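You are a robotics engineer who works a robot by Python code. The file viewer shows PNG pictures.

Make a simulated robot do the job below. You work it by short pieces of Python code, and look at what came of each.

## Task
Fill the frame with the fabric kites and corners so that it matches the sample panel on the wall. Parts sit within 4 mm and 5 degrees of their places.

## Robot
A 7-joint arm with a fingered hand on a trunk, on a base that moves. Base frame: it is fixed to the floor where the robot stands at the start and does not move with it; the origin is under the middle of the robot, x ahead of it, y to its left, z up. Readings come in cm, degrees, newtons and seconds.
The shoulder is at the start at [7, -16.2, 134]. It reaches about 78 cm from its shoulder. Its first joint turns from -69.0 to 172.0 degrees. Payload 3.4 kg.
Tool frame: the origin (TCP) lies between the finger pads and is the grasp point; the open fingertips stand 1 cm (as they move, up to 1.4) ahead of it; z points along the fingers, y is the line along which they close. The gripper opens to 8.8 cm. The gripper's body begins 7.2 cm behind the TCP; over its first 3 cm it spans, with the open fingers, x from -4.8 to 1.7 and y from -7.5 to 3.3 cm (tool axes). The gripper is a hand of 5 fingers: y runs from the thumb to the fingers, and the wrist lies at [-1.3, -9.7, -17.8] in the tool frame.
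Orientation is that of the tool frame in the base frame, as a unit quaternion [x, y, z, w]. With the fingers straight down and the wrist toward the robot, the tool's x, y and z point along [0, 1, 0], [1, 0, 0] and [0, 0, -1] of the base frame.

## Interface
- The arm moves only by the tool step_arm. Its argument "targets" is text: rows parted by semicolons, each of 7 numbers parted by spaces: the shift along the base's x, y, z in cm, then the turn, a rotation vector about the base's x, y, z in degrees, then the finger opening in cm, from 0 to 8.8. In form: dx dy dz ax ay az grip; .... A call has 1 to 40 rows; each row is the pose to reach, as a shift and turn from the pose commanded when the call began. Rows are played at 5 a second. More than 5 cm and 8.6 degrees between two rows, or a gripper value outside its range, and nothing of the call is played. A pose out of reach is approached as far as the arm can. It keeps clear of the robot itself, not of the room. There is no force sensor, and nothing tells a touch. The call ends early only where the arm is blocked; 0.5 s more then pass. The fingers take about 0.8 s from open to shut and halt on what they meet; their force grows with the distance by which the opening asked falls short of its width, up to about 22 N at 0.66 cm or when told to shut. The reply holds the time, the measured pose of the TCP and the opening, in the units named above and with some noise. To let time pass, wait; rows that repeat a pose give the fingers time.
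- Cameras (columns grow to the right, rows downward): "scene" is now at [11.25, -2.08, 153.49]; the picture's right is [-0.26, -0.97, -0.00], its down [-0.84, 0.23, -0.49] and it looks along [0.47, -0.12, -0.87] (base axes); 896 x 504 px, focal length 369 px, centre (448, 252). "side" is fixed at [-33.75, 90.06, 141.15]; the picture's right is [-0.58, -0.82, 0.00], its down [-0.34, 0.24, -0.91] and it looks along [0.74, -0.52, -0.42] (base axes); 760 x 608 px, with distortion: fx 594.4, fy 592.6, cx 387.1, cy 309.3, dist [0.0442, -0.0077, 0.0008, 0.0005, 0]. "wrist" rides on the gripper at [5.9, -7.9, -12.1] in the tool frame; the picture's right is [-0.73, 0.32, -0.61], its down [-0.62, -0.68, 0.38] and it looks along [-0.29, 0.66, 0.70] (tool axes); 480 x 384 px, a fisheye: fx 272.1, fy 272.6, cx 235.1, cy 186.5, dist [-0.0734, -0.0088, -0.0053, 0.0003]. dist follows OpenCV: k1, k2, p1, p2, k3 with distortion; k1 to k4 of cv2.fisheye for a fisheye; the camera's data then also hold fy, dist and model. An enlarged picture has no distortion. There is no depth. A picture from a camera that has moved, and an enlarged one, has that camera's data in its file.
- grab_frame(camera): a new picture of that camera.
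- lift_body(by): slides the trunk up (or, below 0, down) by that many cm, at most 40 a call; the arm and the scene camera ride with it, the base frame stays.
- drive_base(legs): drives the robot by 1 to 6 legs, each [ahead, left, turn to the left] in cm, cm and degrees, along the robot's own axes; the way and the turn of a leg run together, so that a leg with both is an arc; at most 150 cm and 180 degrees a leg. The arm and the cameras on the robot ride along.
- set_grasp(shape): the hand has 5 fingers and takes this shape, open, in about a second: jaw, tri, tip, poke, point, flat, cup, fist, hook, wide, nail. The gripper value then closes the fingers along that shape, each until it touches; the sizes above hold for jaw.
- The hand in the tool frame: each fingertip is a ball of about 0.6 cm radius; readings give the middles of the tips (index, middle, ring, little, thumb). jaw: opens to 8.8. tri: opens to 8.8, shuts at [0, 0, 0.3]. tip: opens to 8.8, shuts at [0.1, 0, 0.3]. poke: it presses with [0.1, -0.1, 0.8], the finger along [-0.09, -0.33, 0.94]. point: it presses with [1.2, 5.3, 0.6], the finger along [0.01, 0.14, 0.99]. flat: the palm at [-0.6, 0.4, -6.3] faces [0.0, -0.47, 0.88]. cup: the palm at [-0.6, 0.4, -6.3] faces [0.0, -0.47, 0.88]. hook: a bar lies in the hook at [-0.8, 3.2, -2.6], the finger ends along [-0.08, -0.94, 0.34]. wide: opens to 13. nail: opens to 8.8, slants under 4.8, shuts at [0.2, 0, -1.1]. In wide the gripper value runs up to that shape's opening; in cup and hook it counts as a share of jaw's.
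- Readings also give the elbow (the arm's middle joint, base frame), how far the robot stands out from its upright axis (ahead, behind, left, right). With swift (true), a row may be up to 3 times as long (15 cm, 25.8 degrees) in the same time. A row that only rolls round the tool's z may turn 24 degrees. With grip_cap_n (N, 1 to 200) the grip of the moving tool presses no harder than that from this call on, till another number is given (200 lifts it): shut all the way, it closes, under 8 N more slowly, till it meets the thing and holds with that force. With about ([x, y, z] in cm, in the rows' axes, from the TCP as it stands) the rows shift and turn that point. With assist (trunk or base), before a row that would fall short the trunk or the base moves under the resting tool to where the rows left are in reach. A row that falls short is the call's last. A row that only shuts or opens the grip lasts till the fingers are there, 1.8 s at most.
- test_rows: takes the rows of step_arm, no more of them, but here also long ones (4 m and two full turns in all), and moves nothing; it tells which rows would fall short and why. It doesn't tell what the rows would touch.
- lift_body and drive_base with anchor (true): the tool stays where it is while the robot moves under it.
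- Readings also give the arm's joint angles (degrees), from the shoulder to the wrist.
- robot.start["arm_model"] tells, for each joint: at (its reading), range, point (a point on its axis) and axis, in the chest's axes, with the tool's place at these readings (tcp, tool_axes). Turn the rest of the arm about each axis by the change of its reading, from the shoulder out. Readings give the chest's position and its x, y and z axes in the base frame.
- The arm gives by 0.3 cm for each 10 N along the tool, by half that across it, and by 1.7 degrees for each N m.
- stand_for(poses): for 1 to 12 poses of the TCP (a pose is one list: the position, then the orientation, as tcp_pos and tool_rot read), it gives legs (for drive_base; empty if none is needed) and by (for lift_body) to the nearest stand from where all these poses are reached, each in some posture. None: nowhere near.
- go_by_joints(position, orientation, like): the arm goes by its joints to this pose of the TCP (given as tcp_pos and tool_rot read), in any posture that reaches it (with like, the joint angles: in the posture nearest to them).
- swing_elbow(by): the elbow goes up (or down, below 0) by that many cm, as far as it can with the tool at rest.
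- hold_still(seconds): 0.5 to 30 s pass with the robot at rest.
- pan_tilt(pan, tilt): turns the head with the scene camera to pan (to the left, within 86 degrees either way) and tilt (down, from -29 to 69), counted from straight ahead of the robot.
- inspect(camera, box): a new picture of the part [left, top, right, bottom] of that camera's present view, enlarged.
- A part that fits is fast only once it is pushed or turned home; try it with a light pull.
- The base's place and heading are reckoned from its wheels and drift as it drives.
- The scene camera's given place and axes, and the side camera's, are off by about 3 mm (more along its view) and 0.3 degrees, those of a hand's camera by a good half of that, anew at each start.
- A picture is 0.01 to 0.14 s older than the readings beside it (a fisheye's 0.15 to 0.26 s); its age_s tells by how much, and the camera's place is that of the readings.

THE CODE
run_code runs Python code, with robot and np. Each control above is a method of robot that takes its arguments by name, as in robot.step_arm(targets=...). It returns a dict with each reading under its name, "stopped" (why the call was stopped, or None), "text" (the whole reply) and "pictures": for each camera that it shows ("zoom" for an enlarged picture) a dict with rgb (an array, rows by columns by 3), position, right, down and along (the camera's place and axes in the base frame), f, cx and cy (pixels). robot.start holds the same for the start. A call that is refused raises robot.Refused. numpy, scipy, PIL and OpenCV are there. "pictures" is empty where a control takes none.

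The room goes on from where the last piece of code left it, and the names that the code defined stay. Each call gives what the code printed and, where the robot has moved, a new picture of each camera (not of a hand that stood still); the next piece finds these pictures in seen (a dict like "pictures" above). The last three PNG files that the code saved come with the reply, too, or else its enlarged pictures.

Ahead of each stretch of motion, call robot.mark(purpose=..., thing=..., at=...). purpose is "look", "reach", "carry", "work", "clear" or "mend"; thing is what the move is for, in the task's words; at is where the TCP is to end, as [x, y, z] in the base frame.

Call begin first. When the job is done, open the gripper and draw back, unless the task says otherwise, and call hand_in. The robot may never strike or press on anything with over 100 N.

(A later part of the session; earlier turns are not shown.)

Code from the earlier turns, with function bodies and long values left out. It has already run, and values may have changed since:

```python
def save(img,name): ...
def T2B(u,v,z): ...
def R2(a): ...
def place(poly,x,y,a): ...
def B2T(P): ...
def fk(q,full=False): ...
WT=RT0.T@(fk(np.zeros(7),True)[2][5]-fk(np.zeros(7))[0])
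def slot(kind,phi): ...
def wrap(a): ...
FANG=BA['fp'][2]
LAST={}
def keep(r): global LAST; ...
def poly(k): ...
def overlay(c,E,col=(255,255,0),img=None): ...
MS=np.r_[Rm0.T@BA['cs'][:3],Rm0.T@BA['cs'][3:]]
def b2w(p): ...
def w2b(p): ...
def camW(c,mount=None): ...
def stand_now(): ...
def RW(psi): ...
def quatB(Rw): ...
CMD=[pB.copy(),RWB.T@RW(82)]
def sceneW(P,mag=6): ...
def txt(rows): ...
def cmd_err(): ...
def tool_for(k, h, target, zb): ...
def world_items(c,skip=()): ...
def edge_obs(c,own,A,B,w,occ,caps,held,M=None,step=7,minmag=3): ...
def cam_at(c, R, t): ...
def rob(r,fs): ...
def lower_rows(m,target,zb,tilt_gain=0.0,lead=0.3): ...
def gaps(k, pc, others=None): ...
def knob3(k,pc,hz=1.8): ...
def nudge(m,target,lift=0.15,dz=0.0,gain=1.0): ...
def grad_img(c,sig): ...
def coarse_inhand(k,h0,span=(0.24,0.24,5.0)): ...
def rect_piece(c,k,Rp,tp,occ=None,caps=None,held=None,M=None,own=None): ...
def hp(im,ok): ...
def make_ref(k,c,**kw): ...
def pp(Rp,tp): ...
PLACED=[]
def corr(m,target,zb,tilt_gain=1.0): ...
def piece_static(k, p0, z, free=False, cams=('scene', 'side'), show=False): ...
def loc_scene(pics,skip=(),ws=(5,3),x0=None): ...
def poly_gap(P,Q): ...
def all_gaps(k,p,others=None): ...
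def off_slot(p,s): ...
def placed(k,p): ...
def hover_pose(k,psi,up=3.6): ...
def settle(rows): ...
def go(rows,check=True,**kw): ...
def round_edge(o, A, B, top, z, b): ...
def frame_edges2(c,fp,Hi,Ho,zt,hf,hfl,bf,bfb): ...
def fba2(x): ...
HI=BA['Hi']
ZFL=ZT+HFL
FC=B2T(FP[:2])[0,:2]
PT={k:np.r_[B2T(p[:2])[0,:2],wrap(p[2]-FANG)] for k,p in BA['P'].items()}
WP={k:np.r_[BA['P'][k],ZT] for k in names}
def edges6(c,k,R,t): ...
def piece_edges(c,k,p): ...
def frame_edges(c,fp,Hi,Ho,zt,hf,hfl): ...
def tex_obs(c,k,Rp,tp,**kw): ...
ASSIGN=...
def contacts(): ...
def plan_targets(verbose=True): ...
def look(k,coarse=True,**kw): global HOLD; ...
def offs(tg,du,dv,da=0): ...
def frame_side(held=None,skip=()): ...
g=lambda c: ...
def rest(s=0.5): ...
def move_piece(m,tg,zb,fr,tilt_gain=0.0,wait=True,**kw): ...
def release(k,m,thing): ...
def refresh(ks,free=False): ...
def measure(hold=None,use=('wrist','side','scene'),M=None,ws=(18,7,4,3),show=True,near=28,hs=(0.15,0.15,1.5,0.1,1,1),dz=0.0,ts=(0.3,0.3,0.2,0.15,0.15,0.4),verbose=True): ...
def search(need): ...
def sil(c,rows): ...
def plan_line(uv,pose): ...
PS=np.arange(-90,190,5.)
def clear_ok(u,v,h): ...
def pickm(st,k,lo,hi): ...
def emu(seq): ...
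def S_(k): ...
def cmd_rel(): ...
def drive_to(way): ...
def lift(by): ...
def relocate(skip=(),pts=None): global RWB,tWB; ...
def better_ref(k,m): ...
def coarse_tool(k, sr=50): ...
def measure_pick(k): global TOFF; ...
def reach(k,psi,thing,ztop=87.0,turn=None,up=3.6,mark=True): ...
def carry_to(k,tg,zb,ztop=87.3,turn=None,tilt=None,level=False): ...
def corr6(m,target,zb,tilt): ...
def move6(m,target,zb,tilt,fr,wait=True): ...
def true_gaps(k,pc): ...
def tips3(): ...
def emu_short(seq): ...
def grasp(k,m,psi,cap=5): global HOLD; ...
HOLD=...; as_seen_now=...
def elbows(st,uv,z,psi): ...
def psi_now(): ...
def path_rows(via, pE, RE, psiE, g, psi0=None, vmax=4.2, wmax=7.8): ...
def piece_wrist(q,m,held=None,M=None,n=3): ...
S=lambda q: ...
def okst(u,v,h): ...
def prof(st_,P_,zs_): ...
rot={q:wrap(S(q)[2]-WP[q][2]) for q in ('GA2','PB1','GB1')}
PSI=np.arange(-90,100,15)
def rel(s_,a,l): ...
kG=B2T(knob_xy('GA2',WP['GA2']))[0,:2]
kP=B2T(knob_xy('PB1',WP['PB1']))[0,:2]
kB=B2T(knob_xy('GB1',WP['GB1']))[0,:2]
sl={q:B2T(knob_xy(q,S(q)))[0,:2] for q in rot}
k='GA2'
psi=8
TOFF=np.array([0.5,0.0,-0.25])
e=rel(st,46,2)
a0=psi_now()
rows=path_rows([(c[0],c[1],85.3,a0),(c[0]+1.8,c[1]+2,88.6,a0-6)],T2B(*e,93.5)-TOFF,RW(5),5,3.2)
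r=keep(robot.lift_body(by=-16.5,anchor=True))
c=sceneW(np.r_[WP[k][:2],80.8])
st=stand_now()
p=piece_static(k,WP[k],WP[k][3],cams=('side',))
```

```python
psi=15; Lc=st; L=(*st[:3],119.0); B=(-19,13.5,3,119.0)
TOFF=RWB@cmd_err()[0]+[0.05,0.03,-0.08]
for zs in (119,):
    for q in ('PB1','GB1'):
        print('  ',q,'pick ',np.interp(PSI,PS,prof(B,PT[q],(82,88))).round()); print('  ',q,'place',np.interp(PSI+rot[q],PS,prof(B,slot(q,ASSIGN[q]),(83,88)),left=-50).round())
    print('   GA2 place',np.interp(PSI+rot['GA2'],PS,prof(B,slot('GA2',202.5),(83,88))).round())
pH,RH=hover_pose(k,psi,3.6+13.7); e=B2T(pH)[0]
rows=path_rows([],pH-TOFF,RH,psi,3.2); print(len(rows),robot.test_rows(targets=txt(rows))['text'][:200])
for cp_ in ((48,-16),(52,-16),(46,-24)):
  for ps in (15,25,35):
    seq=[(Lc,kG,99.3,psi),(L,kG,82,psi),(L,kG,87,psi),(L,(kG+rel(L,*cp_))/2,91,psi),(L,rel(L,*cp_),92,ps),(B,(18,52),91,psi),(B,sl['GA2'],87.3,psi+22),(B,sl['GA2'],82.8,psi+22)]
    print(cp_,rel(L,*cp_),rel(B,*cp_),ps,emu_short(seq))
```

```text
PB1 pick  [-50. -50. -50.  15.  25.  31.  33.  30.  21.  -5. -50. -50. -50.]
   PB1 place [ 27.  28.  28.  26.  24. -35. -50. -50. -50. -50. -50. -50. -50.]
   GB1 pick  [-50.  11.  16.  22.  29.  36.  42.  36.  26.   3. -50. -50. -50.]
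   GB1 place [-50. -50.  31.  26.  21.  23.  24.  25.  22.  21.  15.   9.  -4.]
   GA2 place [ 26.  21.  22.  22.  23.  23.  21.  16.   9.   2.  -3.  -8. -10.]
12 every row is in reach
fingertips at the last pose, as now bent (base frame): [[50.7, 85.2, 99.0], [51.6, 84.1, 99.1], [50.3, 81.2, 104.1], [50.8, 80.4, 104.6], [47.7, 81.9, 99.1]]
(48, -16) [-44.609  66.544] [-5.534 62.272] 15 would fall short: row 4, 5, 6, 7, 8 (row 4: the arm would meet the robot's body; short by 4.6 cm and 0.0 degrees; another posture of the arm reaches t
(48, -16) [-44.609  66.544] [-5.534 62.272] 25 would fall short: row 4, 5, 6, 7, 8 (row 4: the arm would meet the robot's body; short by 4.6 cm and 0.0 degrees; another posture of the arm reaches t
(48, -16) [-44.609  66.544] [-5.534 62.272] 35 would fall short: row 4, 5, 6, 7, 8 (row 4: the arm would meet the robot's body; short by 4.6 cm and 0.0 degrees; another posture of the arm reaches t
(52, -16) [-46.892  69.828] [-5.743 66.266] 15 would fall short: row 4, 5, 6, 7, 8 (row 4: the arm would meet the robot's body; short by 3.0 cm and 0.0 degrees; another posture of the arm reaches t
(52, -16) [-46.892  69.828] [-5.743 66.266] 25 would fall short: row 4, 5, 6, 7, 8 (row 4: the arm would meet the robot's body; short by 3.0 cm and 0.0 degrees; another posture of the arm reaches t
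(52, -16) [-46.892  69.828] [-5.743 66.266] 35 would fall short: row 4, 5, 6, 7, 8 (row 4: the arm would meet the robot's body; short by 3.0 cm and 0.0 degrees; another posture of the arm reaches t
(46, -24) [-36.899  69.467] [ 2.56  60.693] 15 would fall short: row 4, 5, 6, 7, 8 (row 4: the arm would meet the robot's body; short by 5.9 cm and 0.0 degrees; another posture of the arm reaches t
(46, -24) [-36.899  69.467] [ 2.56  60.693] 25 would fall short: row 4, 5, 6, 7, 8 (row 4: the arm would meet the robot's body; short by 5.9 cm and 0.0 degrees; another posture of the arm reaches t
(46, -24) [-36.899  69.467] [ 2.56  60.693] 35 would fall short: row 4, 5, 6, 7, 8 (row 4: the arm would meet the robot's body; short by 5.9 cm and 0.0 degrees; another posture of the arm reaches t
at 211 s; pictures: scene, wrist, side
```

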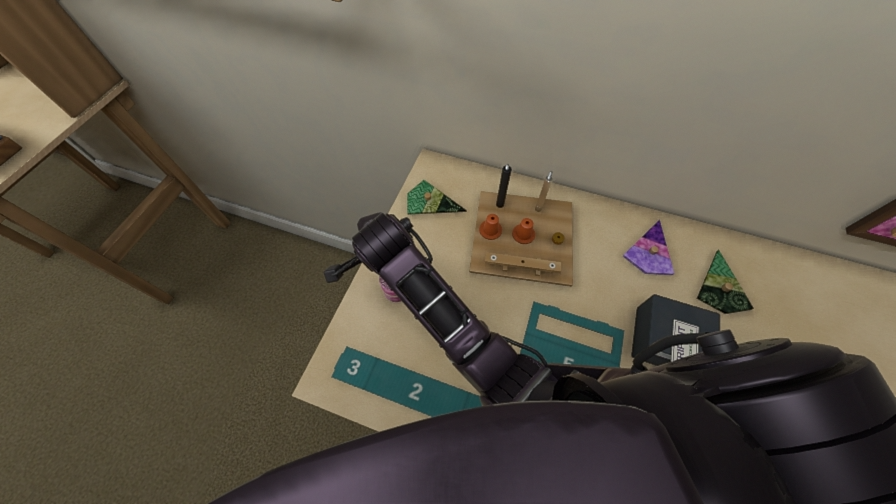

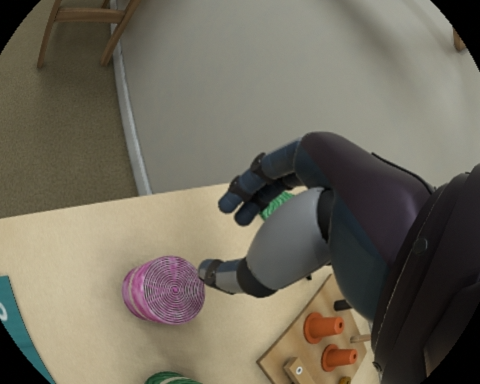

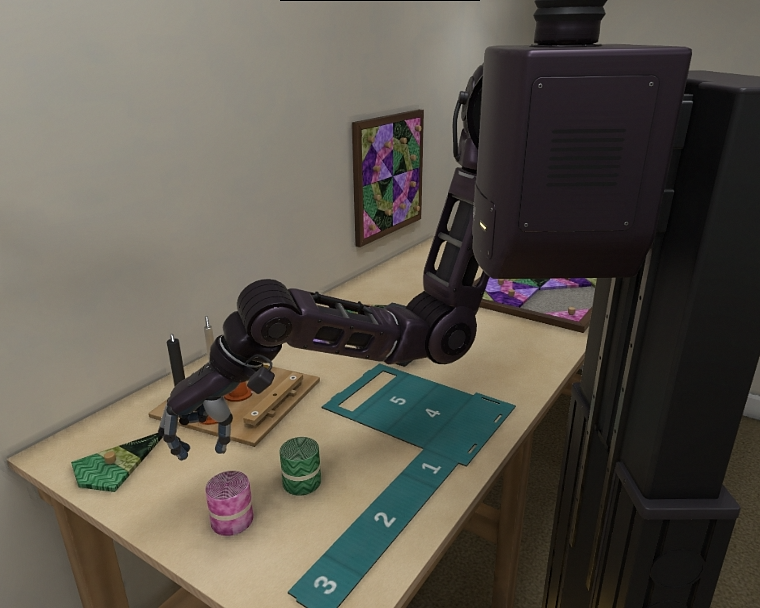

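```python
c=B2T(b2w(CMD[0]))[0]; print(c,psi_now(),LAST['joint angles'],B2T(b2w(LAST['elbow'])))
for nm,s_,P_,z,ps in (('now',Lc,c[:2],c[2],psi_now()),('over',Lc,kG,99.3,psi),('pick',L,kG,82,psi),('carry',L,rel(L,48,-16),92,25)):
    ok,q,E,mg=elbows(s_,P_,z,ps); print(nm)
    for j in np.where(mg>-6)[0][::2]: print('   ',q[j].round(0),E[j].round(0),mg[j].round(0))
print(robot.test_rows(targets=txt(rows))['text'])
```

```text
[-58.082  54.119  93.75 ] 39.55990542672936 [10.3, -4.4, -29.2, 103.8, -13.5, -80.7, 22.5] [[-28.592  37.243 102.82 ]]
now
    [  98.   -4. -151.  106.   31.  -52.  144.] [-42.  56. 135.] -4.0
    [  93.    3. -142.  106.   31.  -58.  133.] [-39.  58. 132.] 5.0
    [  87.   10. -134.  106.   30.  -63.  123.] [-36.  60. 129.] 13.0
    [  80.   15. -124.  106.   28.  -68.  113.] [-33.  61. 126.] 13.0
    [  72.   20. -113.  106.   25.  -72.  104.] [-31.  61. 122.] 9.0
    [  63.   22. -102.  106.   21.  -76.   94.] [-29.  60. 119.] 5.0
    [ 54.  23. -90. 106.  17. -80.  84.] [-27.  58. 115.] 1.0
    [ 44.  22. -78. 106.  12. -82.  74.] [-26.  55. 112.] -1.0
    [ 35.  20. -67. 106.   7. -84.  64.] [-25.  52. 109.] -3.0
    [ 27.  15. -56. 106.   2. -85.  54.] [-25.  49. 106.] -4.0
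    [ 20.  10. -46. 106.  -3. -85.  43.] [-26.  45. 105.] -4.0
    [ 14.   3. -38. 106.  -9. -84.  33.] [-27.  41. 103.] -3.0
    [  9.  -4. -29. 106. -14. -82.  23.] [-29.  37. 103.] -1.0
    [  5. -12. -22. 106. -18. -79.  13.] [-31.  33. 103.] 2.0
    [  3. -20. -14. 106. -22. -75.   3.] [-33.  30. 104.] 3.0
    [  1. -29.  -7. 106. -26. -71.  -7.] [-36.  27. 106.] -6.0
over
    [  97.    7. -150.   64.   76.  -35.  100.] [-37.  60. 134.] -3.0
    [  94.   12. -139.   64.   69.  -41.   96.] [-35.  61. 133.] 8.0
    [  90.   16. -127.   64.   62.  -48.   92.] [-33.  61. 131.] 20.0
    [  84.   19. -115.   64.   55.  -53.   87.] [-32.  62. 129.] 28.0
    [  78.   21. -103.   64.   48.  -59.   82.] [-31.  62. 126.] 22.0
    [ 72.  22. -90.  64.  41. -64.  77.] [-30.  61. 124.] 17.0
    [ 66.  21. -77.  64.  33. -68.  71.] [-30.  60. 121.] 13.0
    [ 60.  19. -65.  64.  26. -71.  64.] [-30.  59. 119.] 10.0
    [ 55.  16. -53.  64.  18. -74.  57.] [-31.  58. 117.] 7.0
    [ 50.  12. -41.  64.  10. -75.  51.] [-32.  56. 115.] 6.0
    [ 47.   7. -30.  64.   2. -76.  43.] [-33.  54. 113.] 5.0
    [ 44.   2. -19.  64.  -6. -76.  36.] [-35.  52. 113.] 5.0
    [ 43.  -4.  -9.  64. -14. -75.  29.] [-36.  50. 112.] 6.0
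    [ 43.  -9.   2.  64. -22. -72.  23.] [-38.  49. 112.] 9.0
    [ 43. -15.  12.  64. -30. -69.  16.] [-40.  47. 113.] 8.0
    [ 45. -21.  23.  64. -37. -66.  10.] [-42.  46. 114.] 2.0
    [ 48. -26.  35.  64. -45. -61.   4.] [-44.  45. 116.] -3.0
    [  94.  -28.  139.   64. -107.  -14.  -15.] [-48.  49. 133.] -5.0
    [  98.  -23.  151.   64. -135.   -8.    4.] [-47.  50. 134.] -4.0
pick
    [  91.    6. -150.   58.   74.  -33.  100.] [-37.  59. 117.] -3.0
    [  88.   11. -139.   58.   66.  -39.   97.] [-36.  60. 116.] 8.0
    [  84.   14. -127.   58.   59.  -45.   92.] [-34.  61. 114.] 20.0
    [  79.   17. -115.   58.   52.  -50.   87.] [-33.  61. 112.] 31.0
    [  74.   19. -103.   58.   45.  -55.   82.] [-32.  61. 110.] 26.0
    [ 68.  19. -90.  58.  38. -59.  77.] [-31.  60. 108.] 22.0
    [ 63.  19. -77.  58.  31. -63.  71.] [-31.  59. 106.] 18.0
    [ 57.  17. -65.  58.  23. -66.  64.] [-31.  58. 104.] 15.0
    [ 53.  14. -53.  58.  16. -68.  58.] [-31.  57. 102.] 13.0
    [ 49.  11. -41.  58.   8. -69.  51.] [-32.  55. 100.] 12.0
    [ 45.   6. -30.  58.   0. -70.  45.] [-33.  53.  99.] 11.0
    [ 43.   1. -19.  58.  -8. -69.  38.] [-35.  52.  98.] 12.0
    [ 42.  -4.  -9.  58. -15. -68.  31.] [-36.  50.  98.] 13.0
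    [ 41.  -9.   2.  58. -23. -66.  25.] [-38.  48.  98.] 14.0
    [ 42. -14.  13.  58. -31. -63.  18.] [-40.  47.  99.] 9.0
    [ 44. -20.  24.  58. -38. -59.  12.] [-42.  46. 100.] 3.0
    [ 47. -24.  36.  58. -45. -55.   7.] [-43.  45. 101.] -1.0
    [ 51. -28.  49.  58. -52. -51.   2.] [-45.  45. 103.] -5.0
    [  88.  -26.  138.   58. -112.  -12.   -9.] [-47.  49. 116.] -3.0
    [  91.  -22.  150.   58. -146.   -7.   16.] [-46.  51. 117.] -3.0
carry
    [ 119.   32. -152.  123.   38.  -51.  124.] [-23.  62. 130.] -5.0
    [ 112.   41. -141.  123.   40.  -58.  113.] [-20.  63. 126.] 6.0
    [ 102.   47. -127.  123.   40.  -65.  104.] [-17.  63. 122.] 16.0
    [  89.   52. -110.  123.   39.  -72.   94.] [-15.  63. 118.] 9.0
    [ 73.  54. -90. 123.  37. -79.  85.] [-14.  62. 113.] 2.0
    [ 58.  52. -70. 123.  34. -86.  76.] [-13.  61. 109.] -5.0
every row is in reach
fingertips at the last pose, as now bent (base frame): [[50.7, 85.2, 99.0], [51.6, 84.1, 99.1], [50.3, 81.2, 104.1], [50.8, 80.4, 104.6], [47.7, 81.9, 99.1]]
at 211 s; pictures: scene, wrist, side
```

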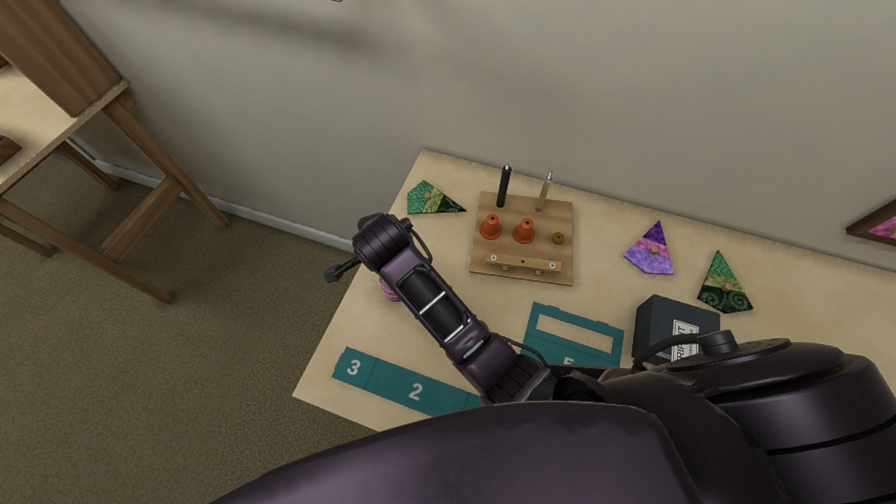

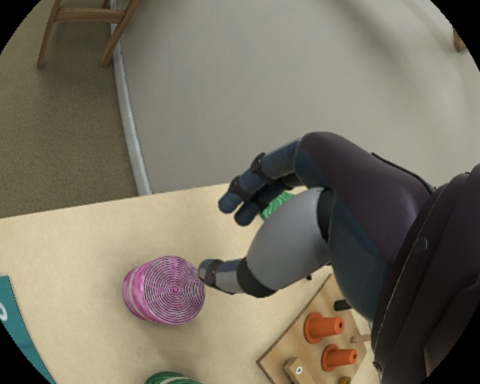

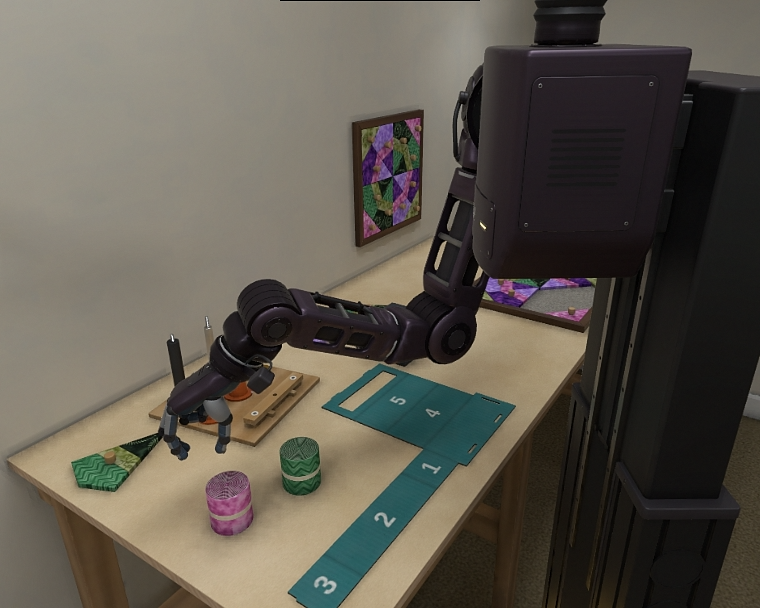

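```python
def inL(P_,sA,sB): return R2(sA[2]-sB[2])@(np.array(P_)-sB[:2])+sA[:2]
Lu=(*L[:3],130.0); Bu=(*B[:3],130.0); pe=inL(sl['GA2'],L,B); print(pe)
seq=[(Lc,kG,99.3,psi),(L,kG,82,psi),(Lu,(-52,70),93,psi+3),(Lu,(-38,66),93.5,psi+15),(Lu,(-20,67),94,psi+33),(Bu,sl['GA2'],95,psi+22),(B,sl['GA2'],82.8,psi+22)]
print(emu(seq))
print(emu(seq+[(B,sl['GA2'],87,psi+22),(B,(22,66),88,5),(B,(8,77),87.5,-15),(B,kP,87,-28),(B,kP,82,-28),(B,kP,87,-28),(B,(16,74),88,-20),(B,sl['PB1'],87.3,0),(B,sl['PB1'],82.8,0)]))
```

```text
[-1.099 71.011]
(7, "would fall short: row 4, 5, 6, 7 (row 4: the arm would meet the robot's body; short by 7.9 cm and 7.0 degrees; another posture of the arm reaches the last pose; with assist the robot looks for a place from which the rows are in reach)")
(16, "would fall short: row 4, 5, 6, 7, 8, 9, 10, 11 (row 4: the arm would meet the robot's body; short by 7.9 cm and 7.0 degrees; another posture of the arm reaches the last pose; with assist the robot looks for a place from which the rows are in reach)")
at 211 s; pictures: scene, wrist, side
```

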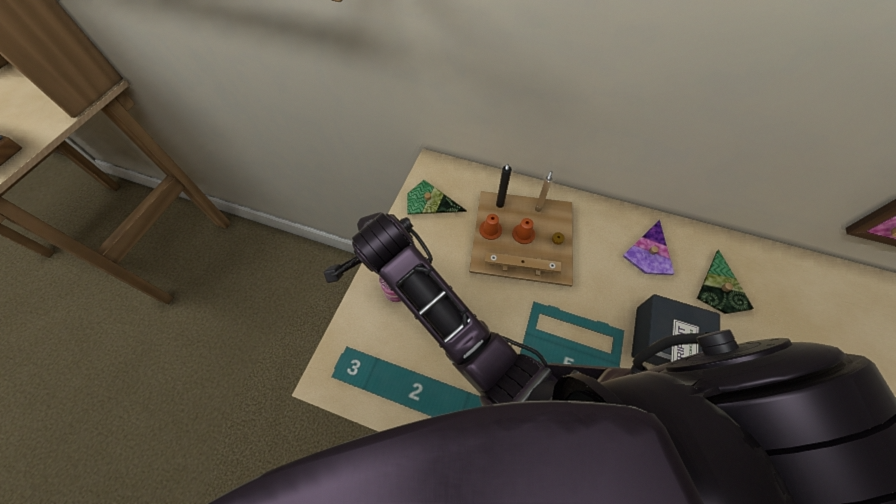

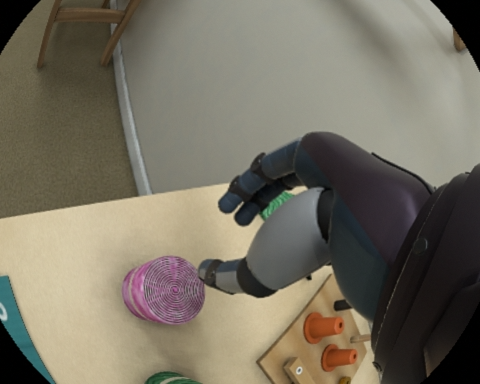

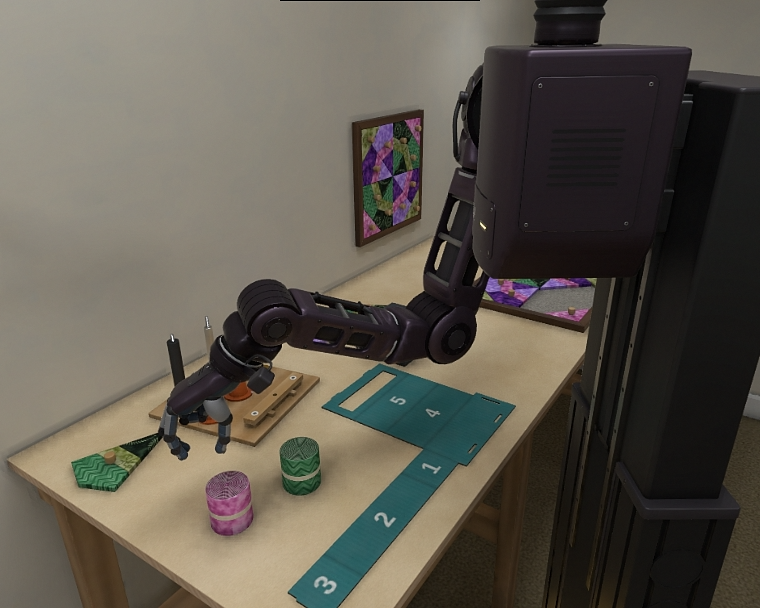

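```python
ok,q,E,mg=elbows(Lc,kG,99.3,psi)
q0=np.array(LAST['joint angles']); Cx=np.array(LAST['chest axes']).T; cp=np.array(LAST['chest position'])
for q3 in (-70,-90):
    j=np.argmin(abs(q[:,2]-q3)+1000*(mg<0)); q1=q[j]; print(q1,E[j],mg[j])
    for s in np.linspace(0,1,9):
        p,Rt,ps,ax=fk(q0+(q1-q0)*s,True); f=lambda v:B2T(b2w(cp+Cx@v))[0].round(1)
        print('  ',f(p),'tilt',np.degrees(np.arccos(-(Cx@Rt)[2,2])).round(0),'wrist',f(p+Rt@WT),'elbow',f(ps[3]))
```

```text
[ 62.824  20.409 -70.914  64.253  29.623 -69.575  67.368] [-30.027  59.739 119.922] 11.425321877029546
   [-58.6  54.5  93.6] tilt 0.0 wrist [-51.4  47.9 111.3] elbow [-28.9  37.2 103. ]
   [-61.2  55.2  94. ] tilt 1.0 wrist [-53.3  48.9 111.6] elbow [-29.6  40.7 103.9]
   [-62.9  56.4  94.1] tilt 2.0 wrist [-54.9  50.3 111.7] elbow [-30.2  44.1 105.2]
   [-63.8  58.3  94.2] tilt 1.0 wrist [-56.   52.2 111.9] elbow [-30.6  47.4 106.9]
   [-63.9  60.9  94.3] tilt 1.0 wrist [-56.7  54.6 112.1] elbow [-30.9  50.4 109. ]
   [-63.4  64.3  94.7] tilt 1.0 wrist [-56.9  57.5 112.7] elbow [-31.   53.2 111.4]
   [-62.3  68.3  95.5] tilt 2.0 wrist [-56.6  61.  113.6] elbow [-30.9  55.7 114. ]
   [-60.5  73.   97. ] tilt 1.0 wrist [-55.8  64.8 115. ] elbow [-30.6  57.9 116.9]
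code125:7: RuntimeWarning: invalid value encountered in arccos
  print('  ',f(p),'tilt',np.degrees(np.arccos(-(Cx@Rt)[2,2])).round(0),'wrist',f(p+Rt@WT),'elbow',f(ps[3]))
   [-58.2  77.9  99.2] tilt nan wrist [-54.5  68.9 117. ] elbow [-30.   59.7 119.9]
[ 72.095  21.866 -90.     64.253  40.755 -63.627  76.534] [-30.252  61.135 123.608] 17.372691535875518
   [-58.6  54.5  93.6] tilt 0.0 wrist [-51.4  47.9 111.3] elbow [-28.9  37.2 103. ]
   [-62.5  54.3  94.6] tilt 3.0 wrist [-53.9  48.2 112. ] elbow [-29.9  41.1 104.1]
   [-64.9  54.5  94.9] tilt 4.0 wrist [-55.8  49.  112.2] elbow [-30.7  44.9 105.7]
   [-66.1  55.6  94.8] tilt 3.0 wrist [-57.2  50.4 112.3] elbow [-31.4  48.5 107.9]
   [-66.2  57.9  94.5] tilt 2.0 wrist [-57.9  52.5 112.3] elbow [-31.7  51.7 110.4]
   [-65.3  61.4  94.4] tilt 2.0 wrist [-58.1  55.6 112.5] elbow [-31.8  54.7 113.3]
   [-63.7  66.2  95. ] tilt 2.0 wrist [-57.6  59.5 113.2] elbow [-31.6  57.3 116.6]
   [-61.3  71.8  96.6] tilt 2.0 wrist [-56.4  64.  114.7] elbow [-31.1  59.4 120. ]
   [-58.2  77.9  99.2] tilt nan wrist [-54.5  68.9 117. ] elbow [-30.2  61.1 123.6]
at 211 s; pictures: none, as the robot has not moved
```

```python
j=np.argmin(abs(q[:,2]+85)+1000*(mg<0)); like=[float(x) for x in q[j].round(1)]; print(like)
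pB=w2b(pH-[0.05,0.03,-0.08])
r=keep(robot.go_by_joints(position=[float(x) for x in pB],orientation=quatB(RH),like=like))
CMD[0]=pB.copy(); CMD[1]=RWB.T@RH
print(r['text']); print(cmd_err(),B2T(b2w(r['elbow'])))
Lc=stand_now(); L=(*Lc[:3],Lc[3]-13.7); Lu=(*L[:3],130.0); print(Lc)
seq=[(L,kG,82,psi),(Lu,(-52,70),93,psi+3),(Lu,(-38,66),93.5,psi+15),(Lu,(-20,67),94,psi+33),(Bu,sl['GA2'],95,psi+22),(B,sl['GA2'],82.8,psi+22)]
print(emu(seq+[(B,sl['GA2'],87,psi+22),(B,(22,66),88,5),(B,(8,77),87.5,-15),(B,kP,87,-28),(B,kP,82,-28),(B,kP,87,-28),(B,(16,74),88,-20),(B,sl['PB1'],87.3,0),(B,sl['PB1'],82.8,0)]))
```

```text
[68.9, 21.7, -83.6, 64.3, 37.1, -65.8, 73.6]
t: 214.3
tcp_pos: [49.36, 83.34, 99.49]
tool_rot: [0.436, 0.9, 0.0, -0.001]
grip_width: 3.1
shape: tri
fingertips: [[0.77, 2.25, 0.39], [-0.68, 2.23, 0.28], [-2.12, -0.63, -4.67], [-3.06, -0.71, -5.16], [0.03, -2.23, 0.25]]
joint angles: [66.4, 20.9, -78.1, 64.6, 33.9, -68.2, 71.0]
elbow: [44.32, 50.72, 121.4]
trunk travel left (down, up): [-81.3, 12.7]
robot x, y, heading: [4.78, 34.2, 57.7]
stands out: [70.0, 26.1, 26.1, 31.9]
chest position: [5.45, 34.43, 132.7]
chest axes: [[0.5324, 0.8465, -0.0012], [-0.8465, 0.5324, 0.0013], [0.0017, 0.0003, 1.0]]
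head pan, tilt: [-15.0, 60.9]
(array([-0.03 , -0.022,  0.073]), array([0.05 , 0.103, 0.275])) [[-30.129  60.39  121.4  ]]
(np.float64(-30.344146195949772), np.float64(18.244611464790612), np.float64(34.802306241101434), np.float64(132.7))
(15, 'every row is in reach')
at 214 s; pictures: scene, wrist, side
```

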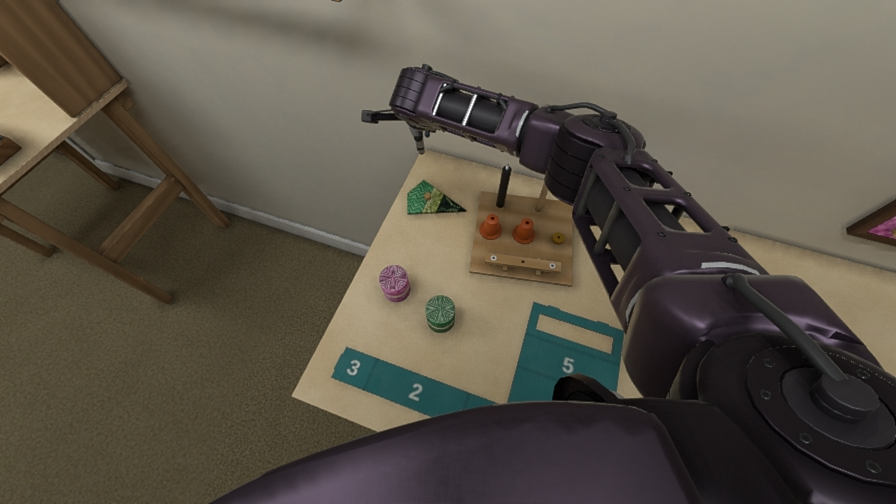

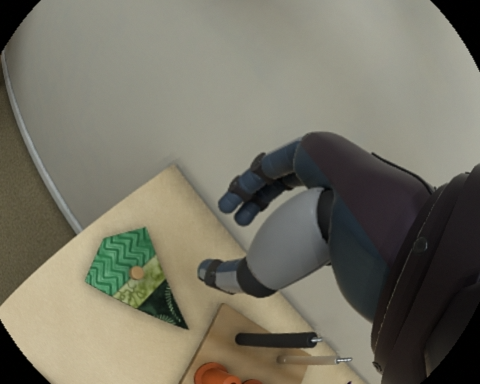

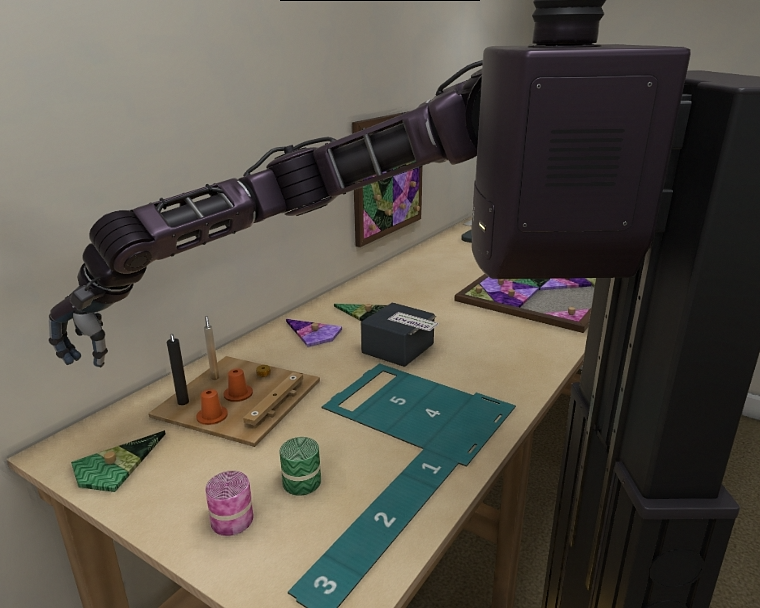

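```python
lift(-13.7); rest()
TOFF=RWB@cmd_err()[0]+[0.05,0.03,-0.08]; print(TOFF,cmd_err())
m=measure_pick(k); print(m['ok'])
if m['ok']: better_ref(k,m)
print(m['p']-hover_pose(k,psi,0)[0])
```

```text
216.5 [5.29, 34.39, 119.03] err [-0.06   0.008 -0.037] [-0.053  0.153 -0.085]
[-0.009  0.05  -0.167] (array([-0.06 ,  0.018, -0.087]), array([-0.053,  0.153, -0.085]))
 coarse [0. 0. 0.] peak 9.1
 fit: wr/world/edge n262 0.26 98%; wr/world/tex n224 0.19 100%;
 tool - commanded [-0.013  0.077 -0.144 -0.005  0.066 -0.026] in hand 
True
[-0.063  0.047  3.536]
at 217 s; pictures: scene, wrist, side, m.png
```

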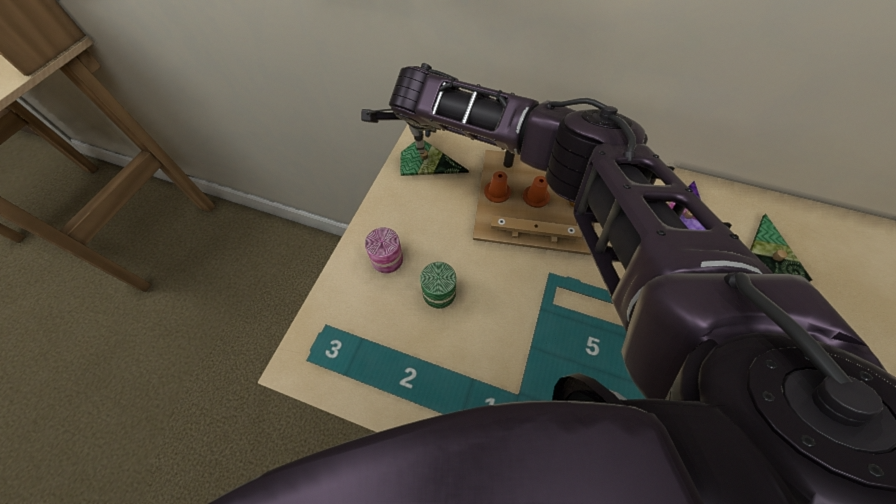

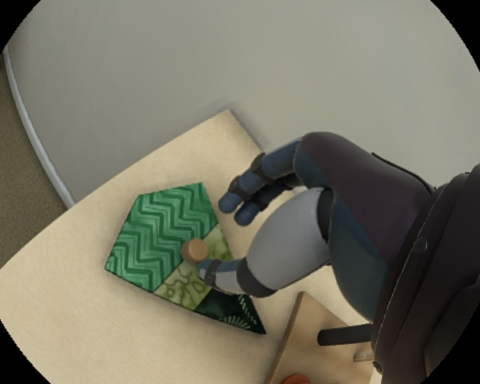

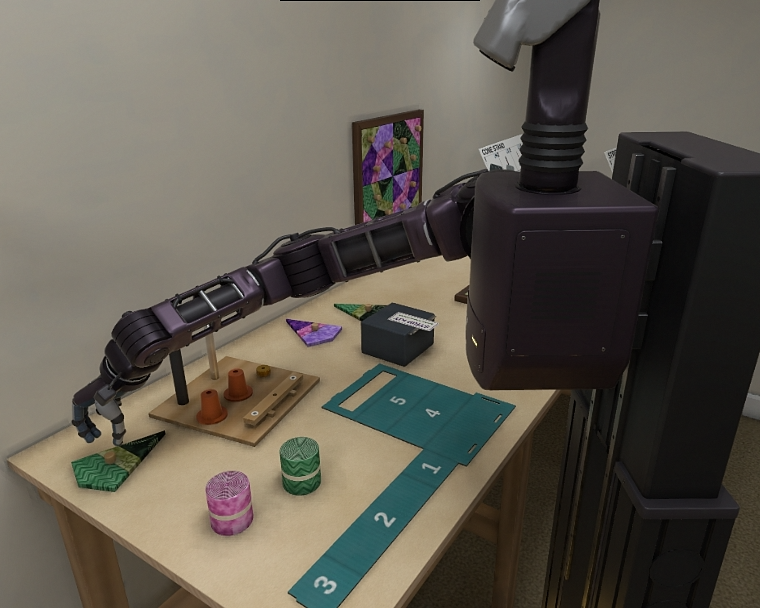

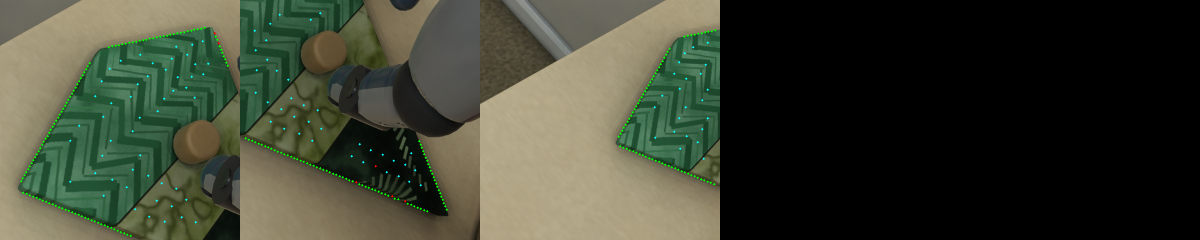

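```python
m=grasp(k,m,psi); print(m['ok'],HOLD)
from scipy.optimize import minimize
def gapmin(k,p,others=None):
    P=place(poly(k),*p[:3]); T=B2T(P)[:,:2]-FC
    return min([HI-abs(T).max()]+[poly_gap(P,place(poly(q),*WP[q][:3])) for q in (others or PLACED) if q!=k])
def roomy(k,amax,others=None,dmax=2.0):
    best=[]
    for da in np.linspace(-amax,amax,int(amax)*2+1):
        rs=[minimize(lambda x:-gapmin(k,offs(S(k),x[0],x[1],da),others)+0.03*np.hypot(*x),x0,method='Nelder-Mead',options=dict(xatol=.01,fatol=.002,initial_simplex=np.array([x0,x0+[.3,0],x0+[0,.3]]))) for x0 in (np.zeros(2),np.array([.3,-.3]))]
        r=min(rs,key=lambda r:r.fun); print(da,r.x,all_gaps(k,offs(S(k),*r.x,da),others))
roomy(k,8)
```

```text
shift [ 0.064 -0.045 -3.536] turn [ 0.007 -0.066  0.026]
t 219.8 tcp [49.36, 83.35, 82.24] grip 0.63 q [64.4, 18.8, -80.4, 58.9, 32.9, -63.0, 72.4] err [-0.094  0.033  0.058] [-0.06   0.219 -0.111]
[ 0.71  0.93  0.43 -0.73  0.96  0.37 -0.01 -1.22  0.28]
 fit: wr/held/tex n166 0.11 100%; wr/held/edge n231 0.21 95%;
 tool - commanded [-0.009  0.05  -0.167  0.    -0.     0.   ] in hand [  -0.042   -0.531 -104.794   -2.053   -0.083   -0.135]
 piece [ 51.754  82.004 -68.499  79.962   0.018  -0.224]
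 nominal angle -104.73
True ('GA2', array([  -0.042,   -0.531, -104.794,   -2.053,   -0.083,   -0.135]))
-8.0 [ 1.556 -0.7  ] {'CP2': 0.323, 'PA2': 0.323, 'PA1': 0.326}
-7.0 [ 1.369 -0.602] {'CP2': 0.309, 'PA2': 0.31, 'PA1': 0.309}
-6.0 [ 1.195 -0.517] {'CP2': 0.298, 'PA2': 0.299, 'PA1': 0.307}
-5.0 [ 1.013 -0.422] {'left': 0.928, 'CP2': 0.29, 'PA2': 0.289, 'PA1': 0.297}
-4.0 [ 0.837 -0.334] {'left': 0.783, 'CP2': 0.282, 'PA2': 0.283, 'PA1': 0.295}
-3.0 [ 0.649 -0.234] {'left': 0.628, 'CP2': 0.277, 'PA2': 0.278, 'PA1': 0.281}
-2.0 [ 0.472 -0.143] {'left': 0.486, 'GB2': 0.764, 'GA1': 0.585, 'CP2': 0.275, 'PA2': 0.275, 'PB2': 0.772, 'PA1': 0.278}
-1.0 [ 0.309 -0.066] {'left': 0.36, 'GB2': 0.543, 'GA1': 0.365, 'CP2': 0.274, 'PA2': 0.274, 'PB2': 0.553, 'PA1': 0.291}
0.0 [ 0.288 -0.13 ] {'left': 0.377, 'GB2': 0.456, 'GA1': 0.278, 'CP2': 0.273, 'PA2': 0.272, 'PB2': 0.466, 'PA1': 0.447}
1.0 [ 0.373 -0.233] {'left': 0.4, 'GB2': 0.407, 'GA1': 0.23, 'CP2': 0.222, 'PA2': 0.224, 'PB2': 0.419, 'PA1': 0.567}
2.0 [ 0.25  -0.087] {'left': 0.217, 'GB2': 0.231, 'GA1': 0.21, 'CP2': 0.202, 'PA2': 0.363, 'PB2': 0.203, 'PA1': 0.268}
3.0 [ 0.291 -0.142] {'left': 0.199, 'GB2': 0.26, 'GA1': 0.296, 'CP2': 0.158, 'PA2': 0.45, 'PB2': 0.156, 'PA1': 0.173}
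4.0 [ 0.376 -0.242] {'left': 0.227, 'GB2': 0.247, 'GA1': 0.318, 'CP2': 0.114, 'PA2': 0.472, 'PB2': 0.114, 'PA1': 0.127}
5.0 [ 0.461 -0.342] {'left': 0.257, 'GB2': 0.237, 'GA1': 0.34, 'CP2': 0.072, 'PA2': 0.494, 'PB2': 0.074, 'PA1': 0.082}
6.0 [ 0.779 -0.629] {'left': 0.522, 'GB2': 0.067, 'GA1': 0.062, 'CP2': 0.066, 'PA2': 0.216, 'PB2': 0.085, 'PA1': 0.248}
7.0 [ 0.899 -0.741] {'left': 0.59, 'GB2': 0.041, 'GA1': 0.048, 'CP2': 0.043, 'PA2': 0.203, 'PB2': 0.06, 'PA1': 0.226}
8.0 [ 1.02  -0.856] {'left': 0.661, 'GB2': 0.021, 'GA1': 0.03, 'CP2': 0.021, 'PA2': 0.185, 'PB2': 0.041, 'PA1': 0.21}
at 220 s; pictures: scene, wrist, side, m.png
```

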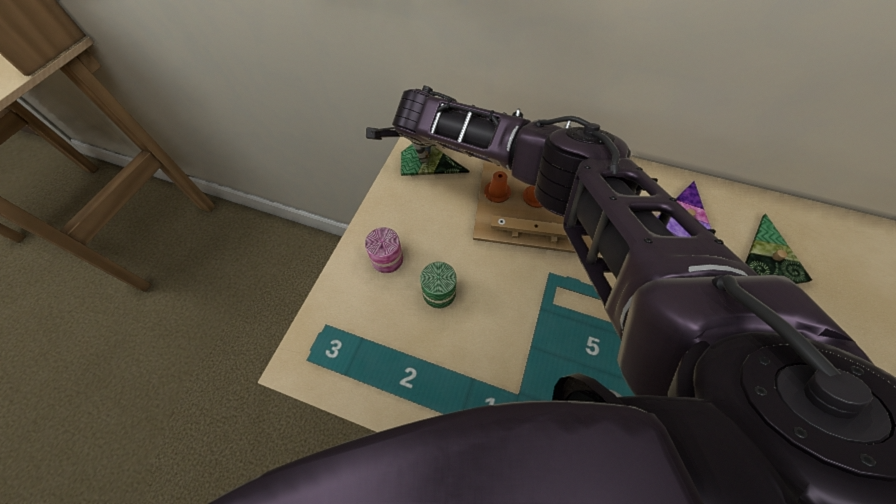

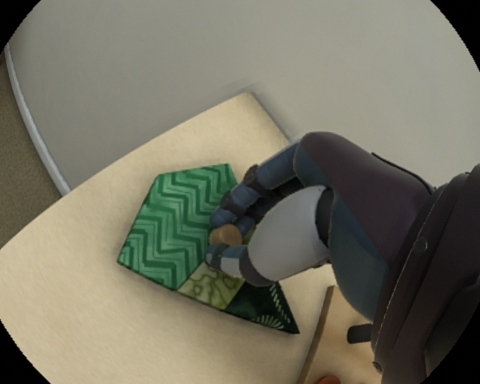

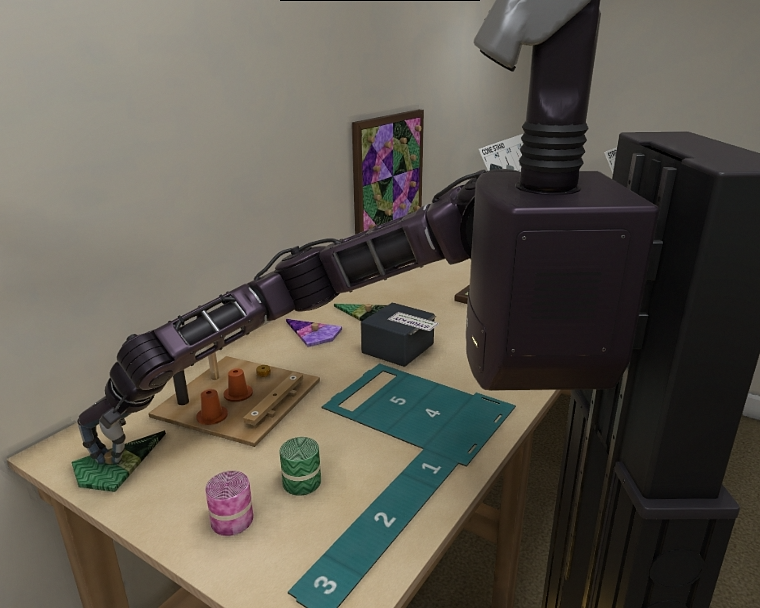

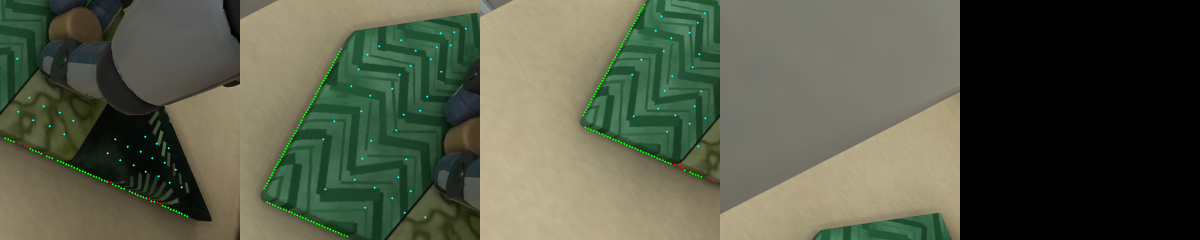

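```python
tg=S(k); t1=offs(tg,-0.25,-0.45,-0.5)
h=HOLD[1].copy(); h[4:6]=0
robot.mark(purpose='carry',thing='green kite',at=[float(x) for x in w2b(tool_for(k,h,tg,ZFL)[0])])
ts=as_seen_now(t1,np.array(B[:3]))
pT,RT_=tool_for(k,h,ts,92.6); e=B2T(pT)[0]; y=RT_[:,1]; psiE=wrap(np.degrees(np.arctan2(y[1],y[0]))-FANG-90); print(e,psiE)
lift(11)
TOFF=np.array([0.0,0.03,-0.1])
rows=path_rows([(-53.5,71,93.3,psi+3),(-39,66.5,93.8,psi+15),(-20,67,94.3,psi+34)],pT-TOFF,RT_,psiE,0,vmax=4.0); print(len(rows))
print(np.c_[B2T(b2w(CMD[0])+rows[:,:3]@RWB.T+TOFF),rows[:,3:]].round(1))
r=go(rows); print(B2T(b2w(LAST['elbow'])))
```

```text
[-1.094 70.4   94.653] 68.59659877328895
221.8 [5.39, 34.34, 129.74] err [-0.084  0.073 -0.122] [-0.06   0.219 -0.111]
22
[[-57.9  77.3  93.1  -0.    0.    0.1   0. ]
 [-57.3  75.9  93.1  -0.    0.    0.5   0. ]
 [-56.2  73.6  93.2  -0.    0.    1.2   0. ]
 [-53.9  71.2  93.3  -0.    0.    2.8   0. ]
 [-50.2  69.8  93.4  -0.    0.    5.2   0. ]
 [-46.5  68.6  93.5  -0.    0.    8.1   0. ]
 [-42.8  67.5  93.7  -0.    0.   11.4   0. ]
 [-39.1  66.5  93.8  -0.    0.   14.9   0. ]
 [-35.3  65.9  93.9  -0.    0.   18.5   0. ]
 [-31.4  65.9  94.   -0.    0.   22.4   0. ]
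 [-27.5  66.1  94.1  -0.    0.   26.3   0. ]
 [-23.7  66.6  94.2  -0.    0.   30.2   0. ]
 [-19.8  67.   94.3  -0.    0.   34.1   0. ]
 [-16.   67.4  94.4  -0.    0.   38.    0. ]
 [-12.6  68.   94.5  -0.    0.   41.6   0. ]
 [ -9.6  68.5  94.5  -0.    0.   44.7   0. ]
 [ -7.1  69.   94.6  -0.    0.   47.3   0. ]
 [ -5.   69.4  94.6  -0.    0.1  49.5   0. ]
 [ -3.4  69.8  94.6  -0.    0.1  51.2   0. ]
 [ -2.2  70.1  94.6  -0.    0.1  52.4   0. ]
 [ -1.4  70.3  94.6  -0.    0.1  53.2   0. ]
 [ -1.1  70.4  94.7  -0.    0.1  53.6   0. ]]
t 227.8 tcp [64.78, 27.98, 94.75] grip 0.93 q [-22.8, 103.2, -49.7, 76.1, 25.0, 44.6, 46.8] err [-0.113  0.095 -0.003] [ 0.    -0.    -0.252]
[[  1.833  53.474 133.91 ]]
at 228 s; pictures: scene, wrist, side
```

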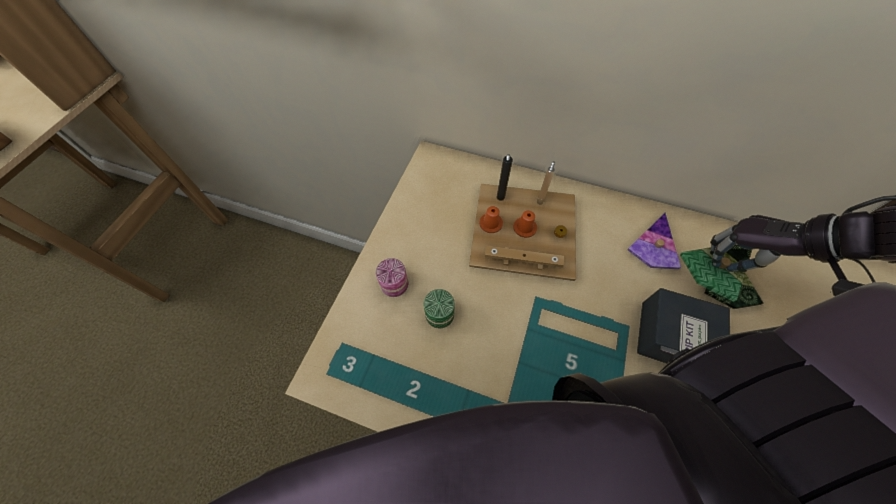

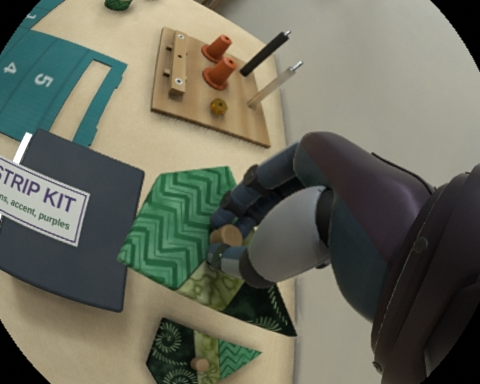

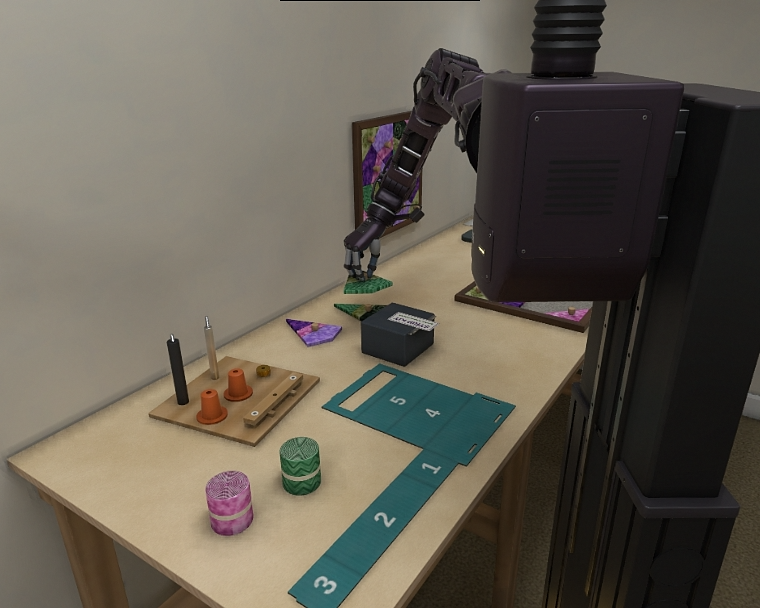

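```python
Bu=(*B[:3],129.74)
t=emu([(Bu,sl['GA2'],94.7,psi+22),(B,sl['GA2'],82.8,psi+22),(B,sl['GA2'],87,psi+22),(B,(22,66),88,5),(B,(8,77),87.5,-15),(B,kP,87,-28),(B,kP,82,-28),(B,kP,87,-28),(B,(16,74),88,-20),(B,sl['PB1'],87.3,0),(B,sl['PB1'],82.8,0),(B,sl['PB1'],87,0),(B,kB,87,-5),(B,kB,82,-5),(B,kB,87,-5),(B,sl['GB1'],87.3,-34),(B,sl['GB1'],82.8,-34),(B,sl['GB1'],92,-34)]); print(t)
t0=emu([(Bu,sl['GA2'],94.7,psi+22),(B,sl['GA2'],82.8,psi+22)]); print(t0)
if t0[1].startswith('every'):
    r=drive_to([B[:3]]); print(stand_now())
    c=camW(robot.grab_frame(camera='scene')['pictures']['scene'],MS)
    save(overlay(c,[e[1:] for e in world_items(c,(k,))]),'loc.png')
```

```text
(18, 'would fall short: row 5, 6, 7, 8, 9, 13, 14, 15, 16 (row 5: joint 1 at its end (1 is at the shoulder); short by 8.7 cm and 10.0 degrees; another posture of the arm reaches the last pose; with assist the robot looks for a place from which the rows are in reach)')
(2, 'every row is in reach')
[[-8.13, -9.04, -31.8]]
230.1 [5.19, 22.22, 25.3] err [-0.351  0.382 -0.103] [ 0.    -0.    -0.079]
(np.float64(-18.820398952835212), np.float64(13.24811774651081), np.float64(2.5149789525751203), np.float64(129.98))
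at 230 s; pictures: scene, wrist, side, loc.png
```

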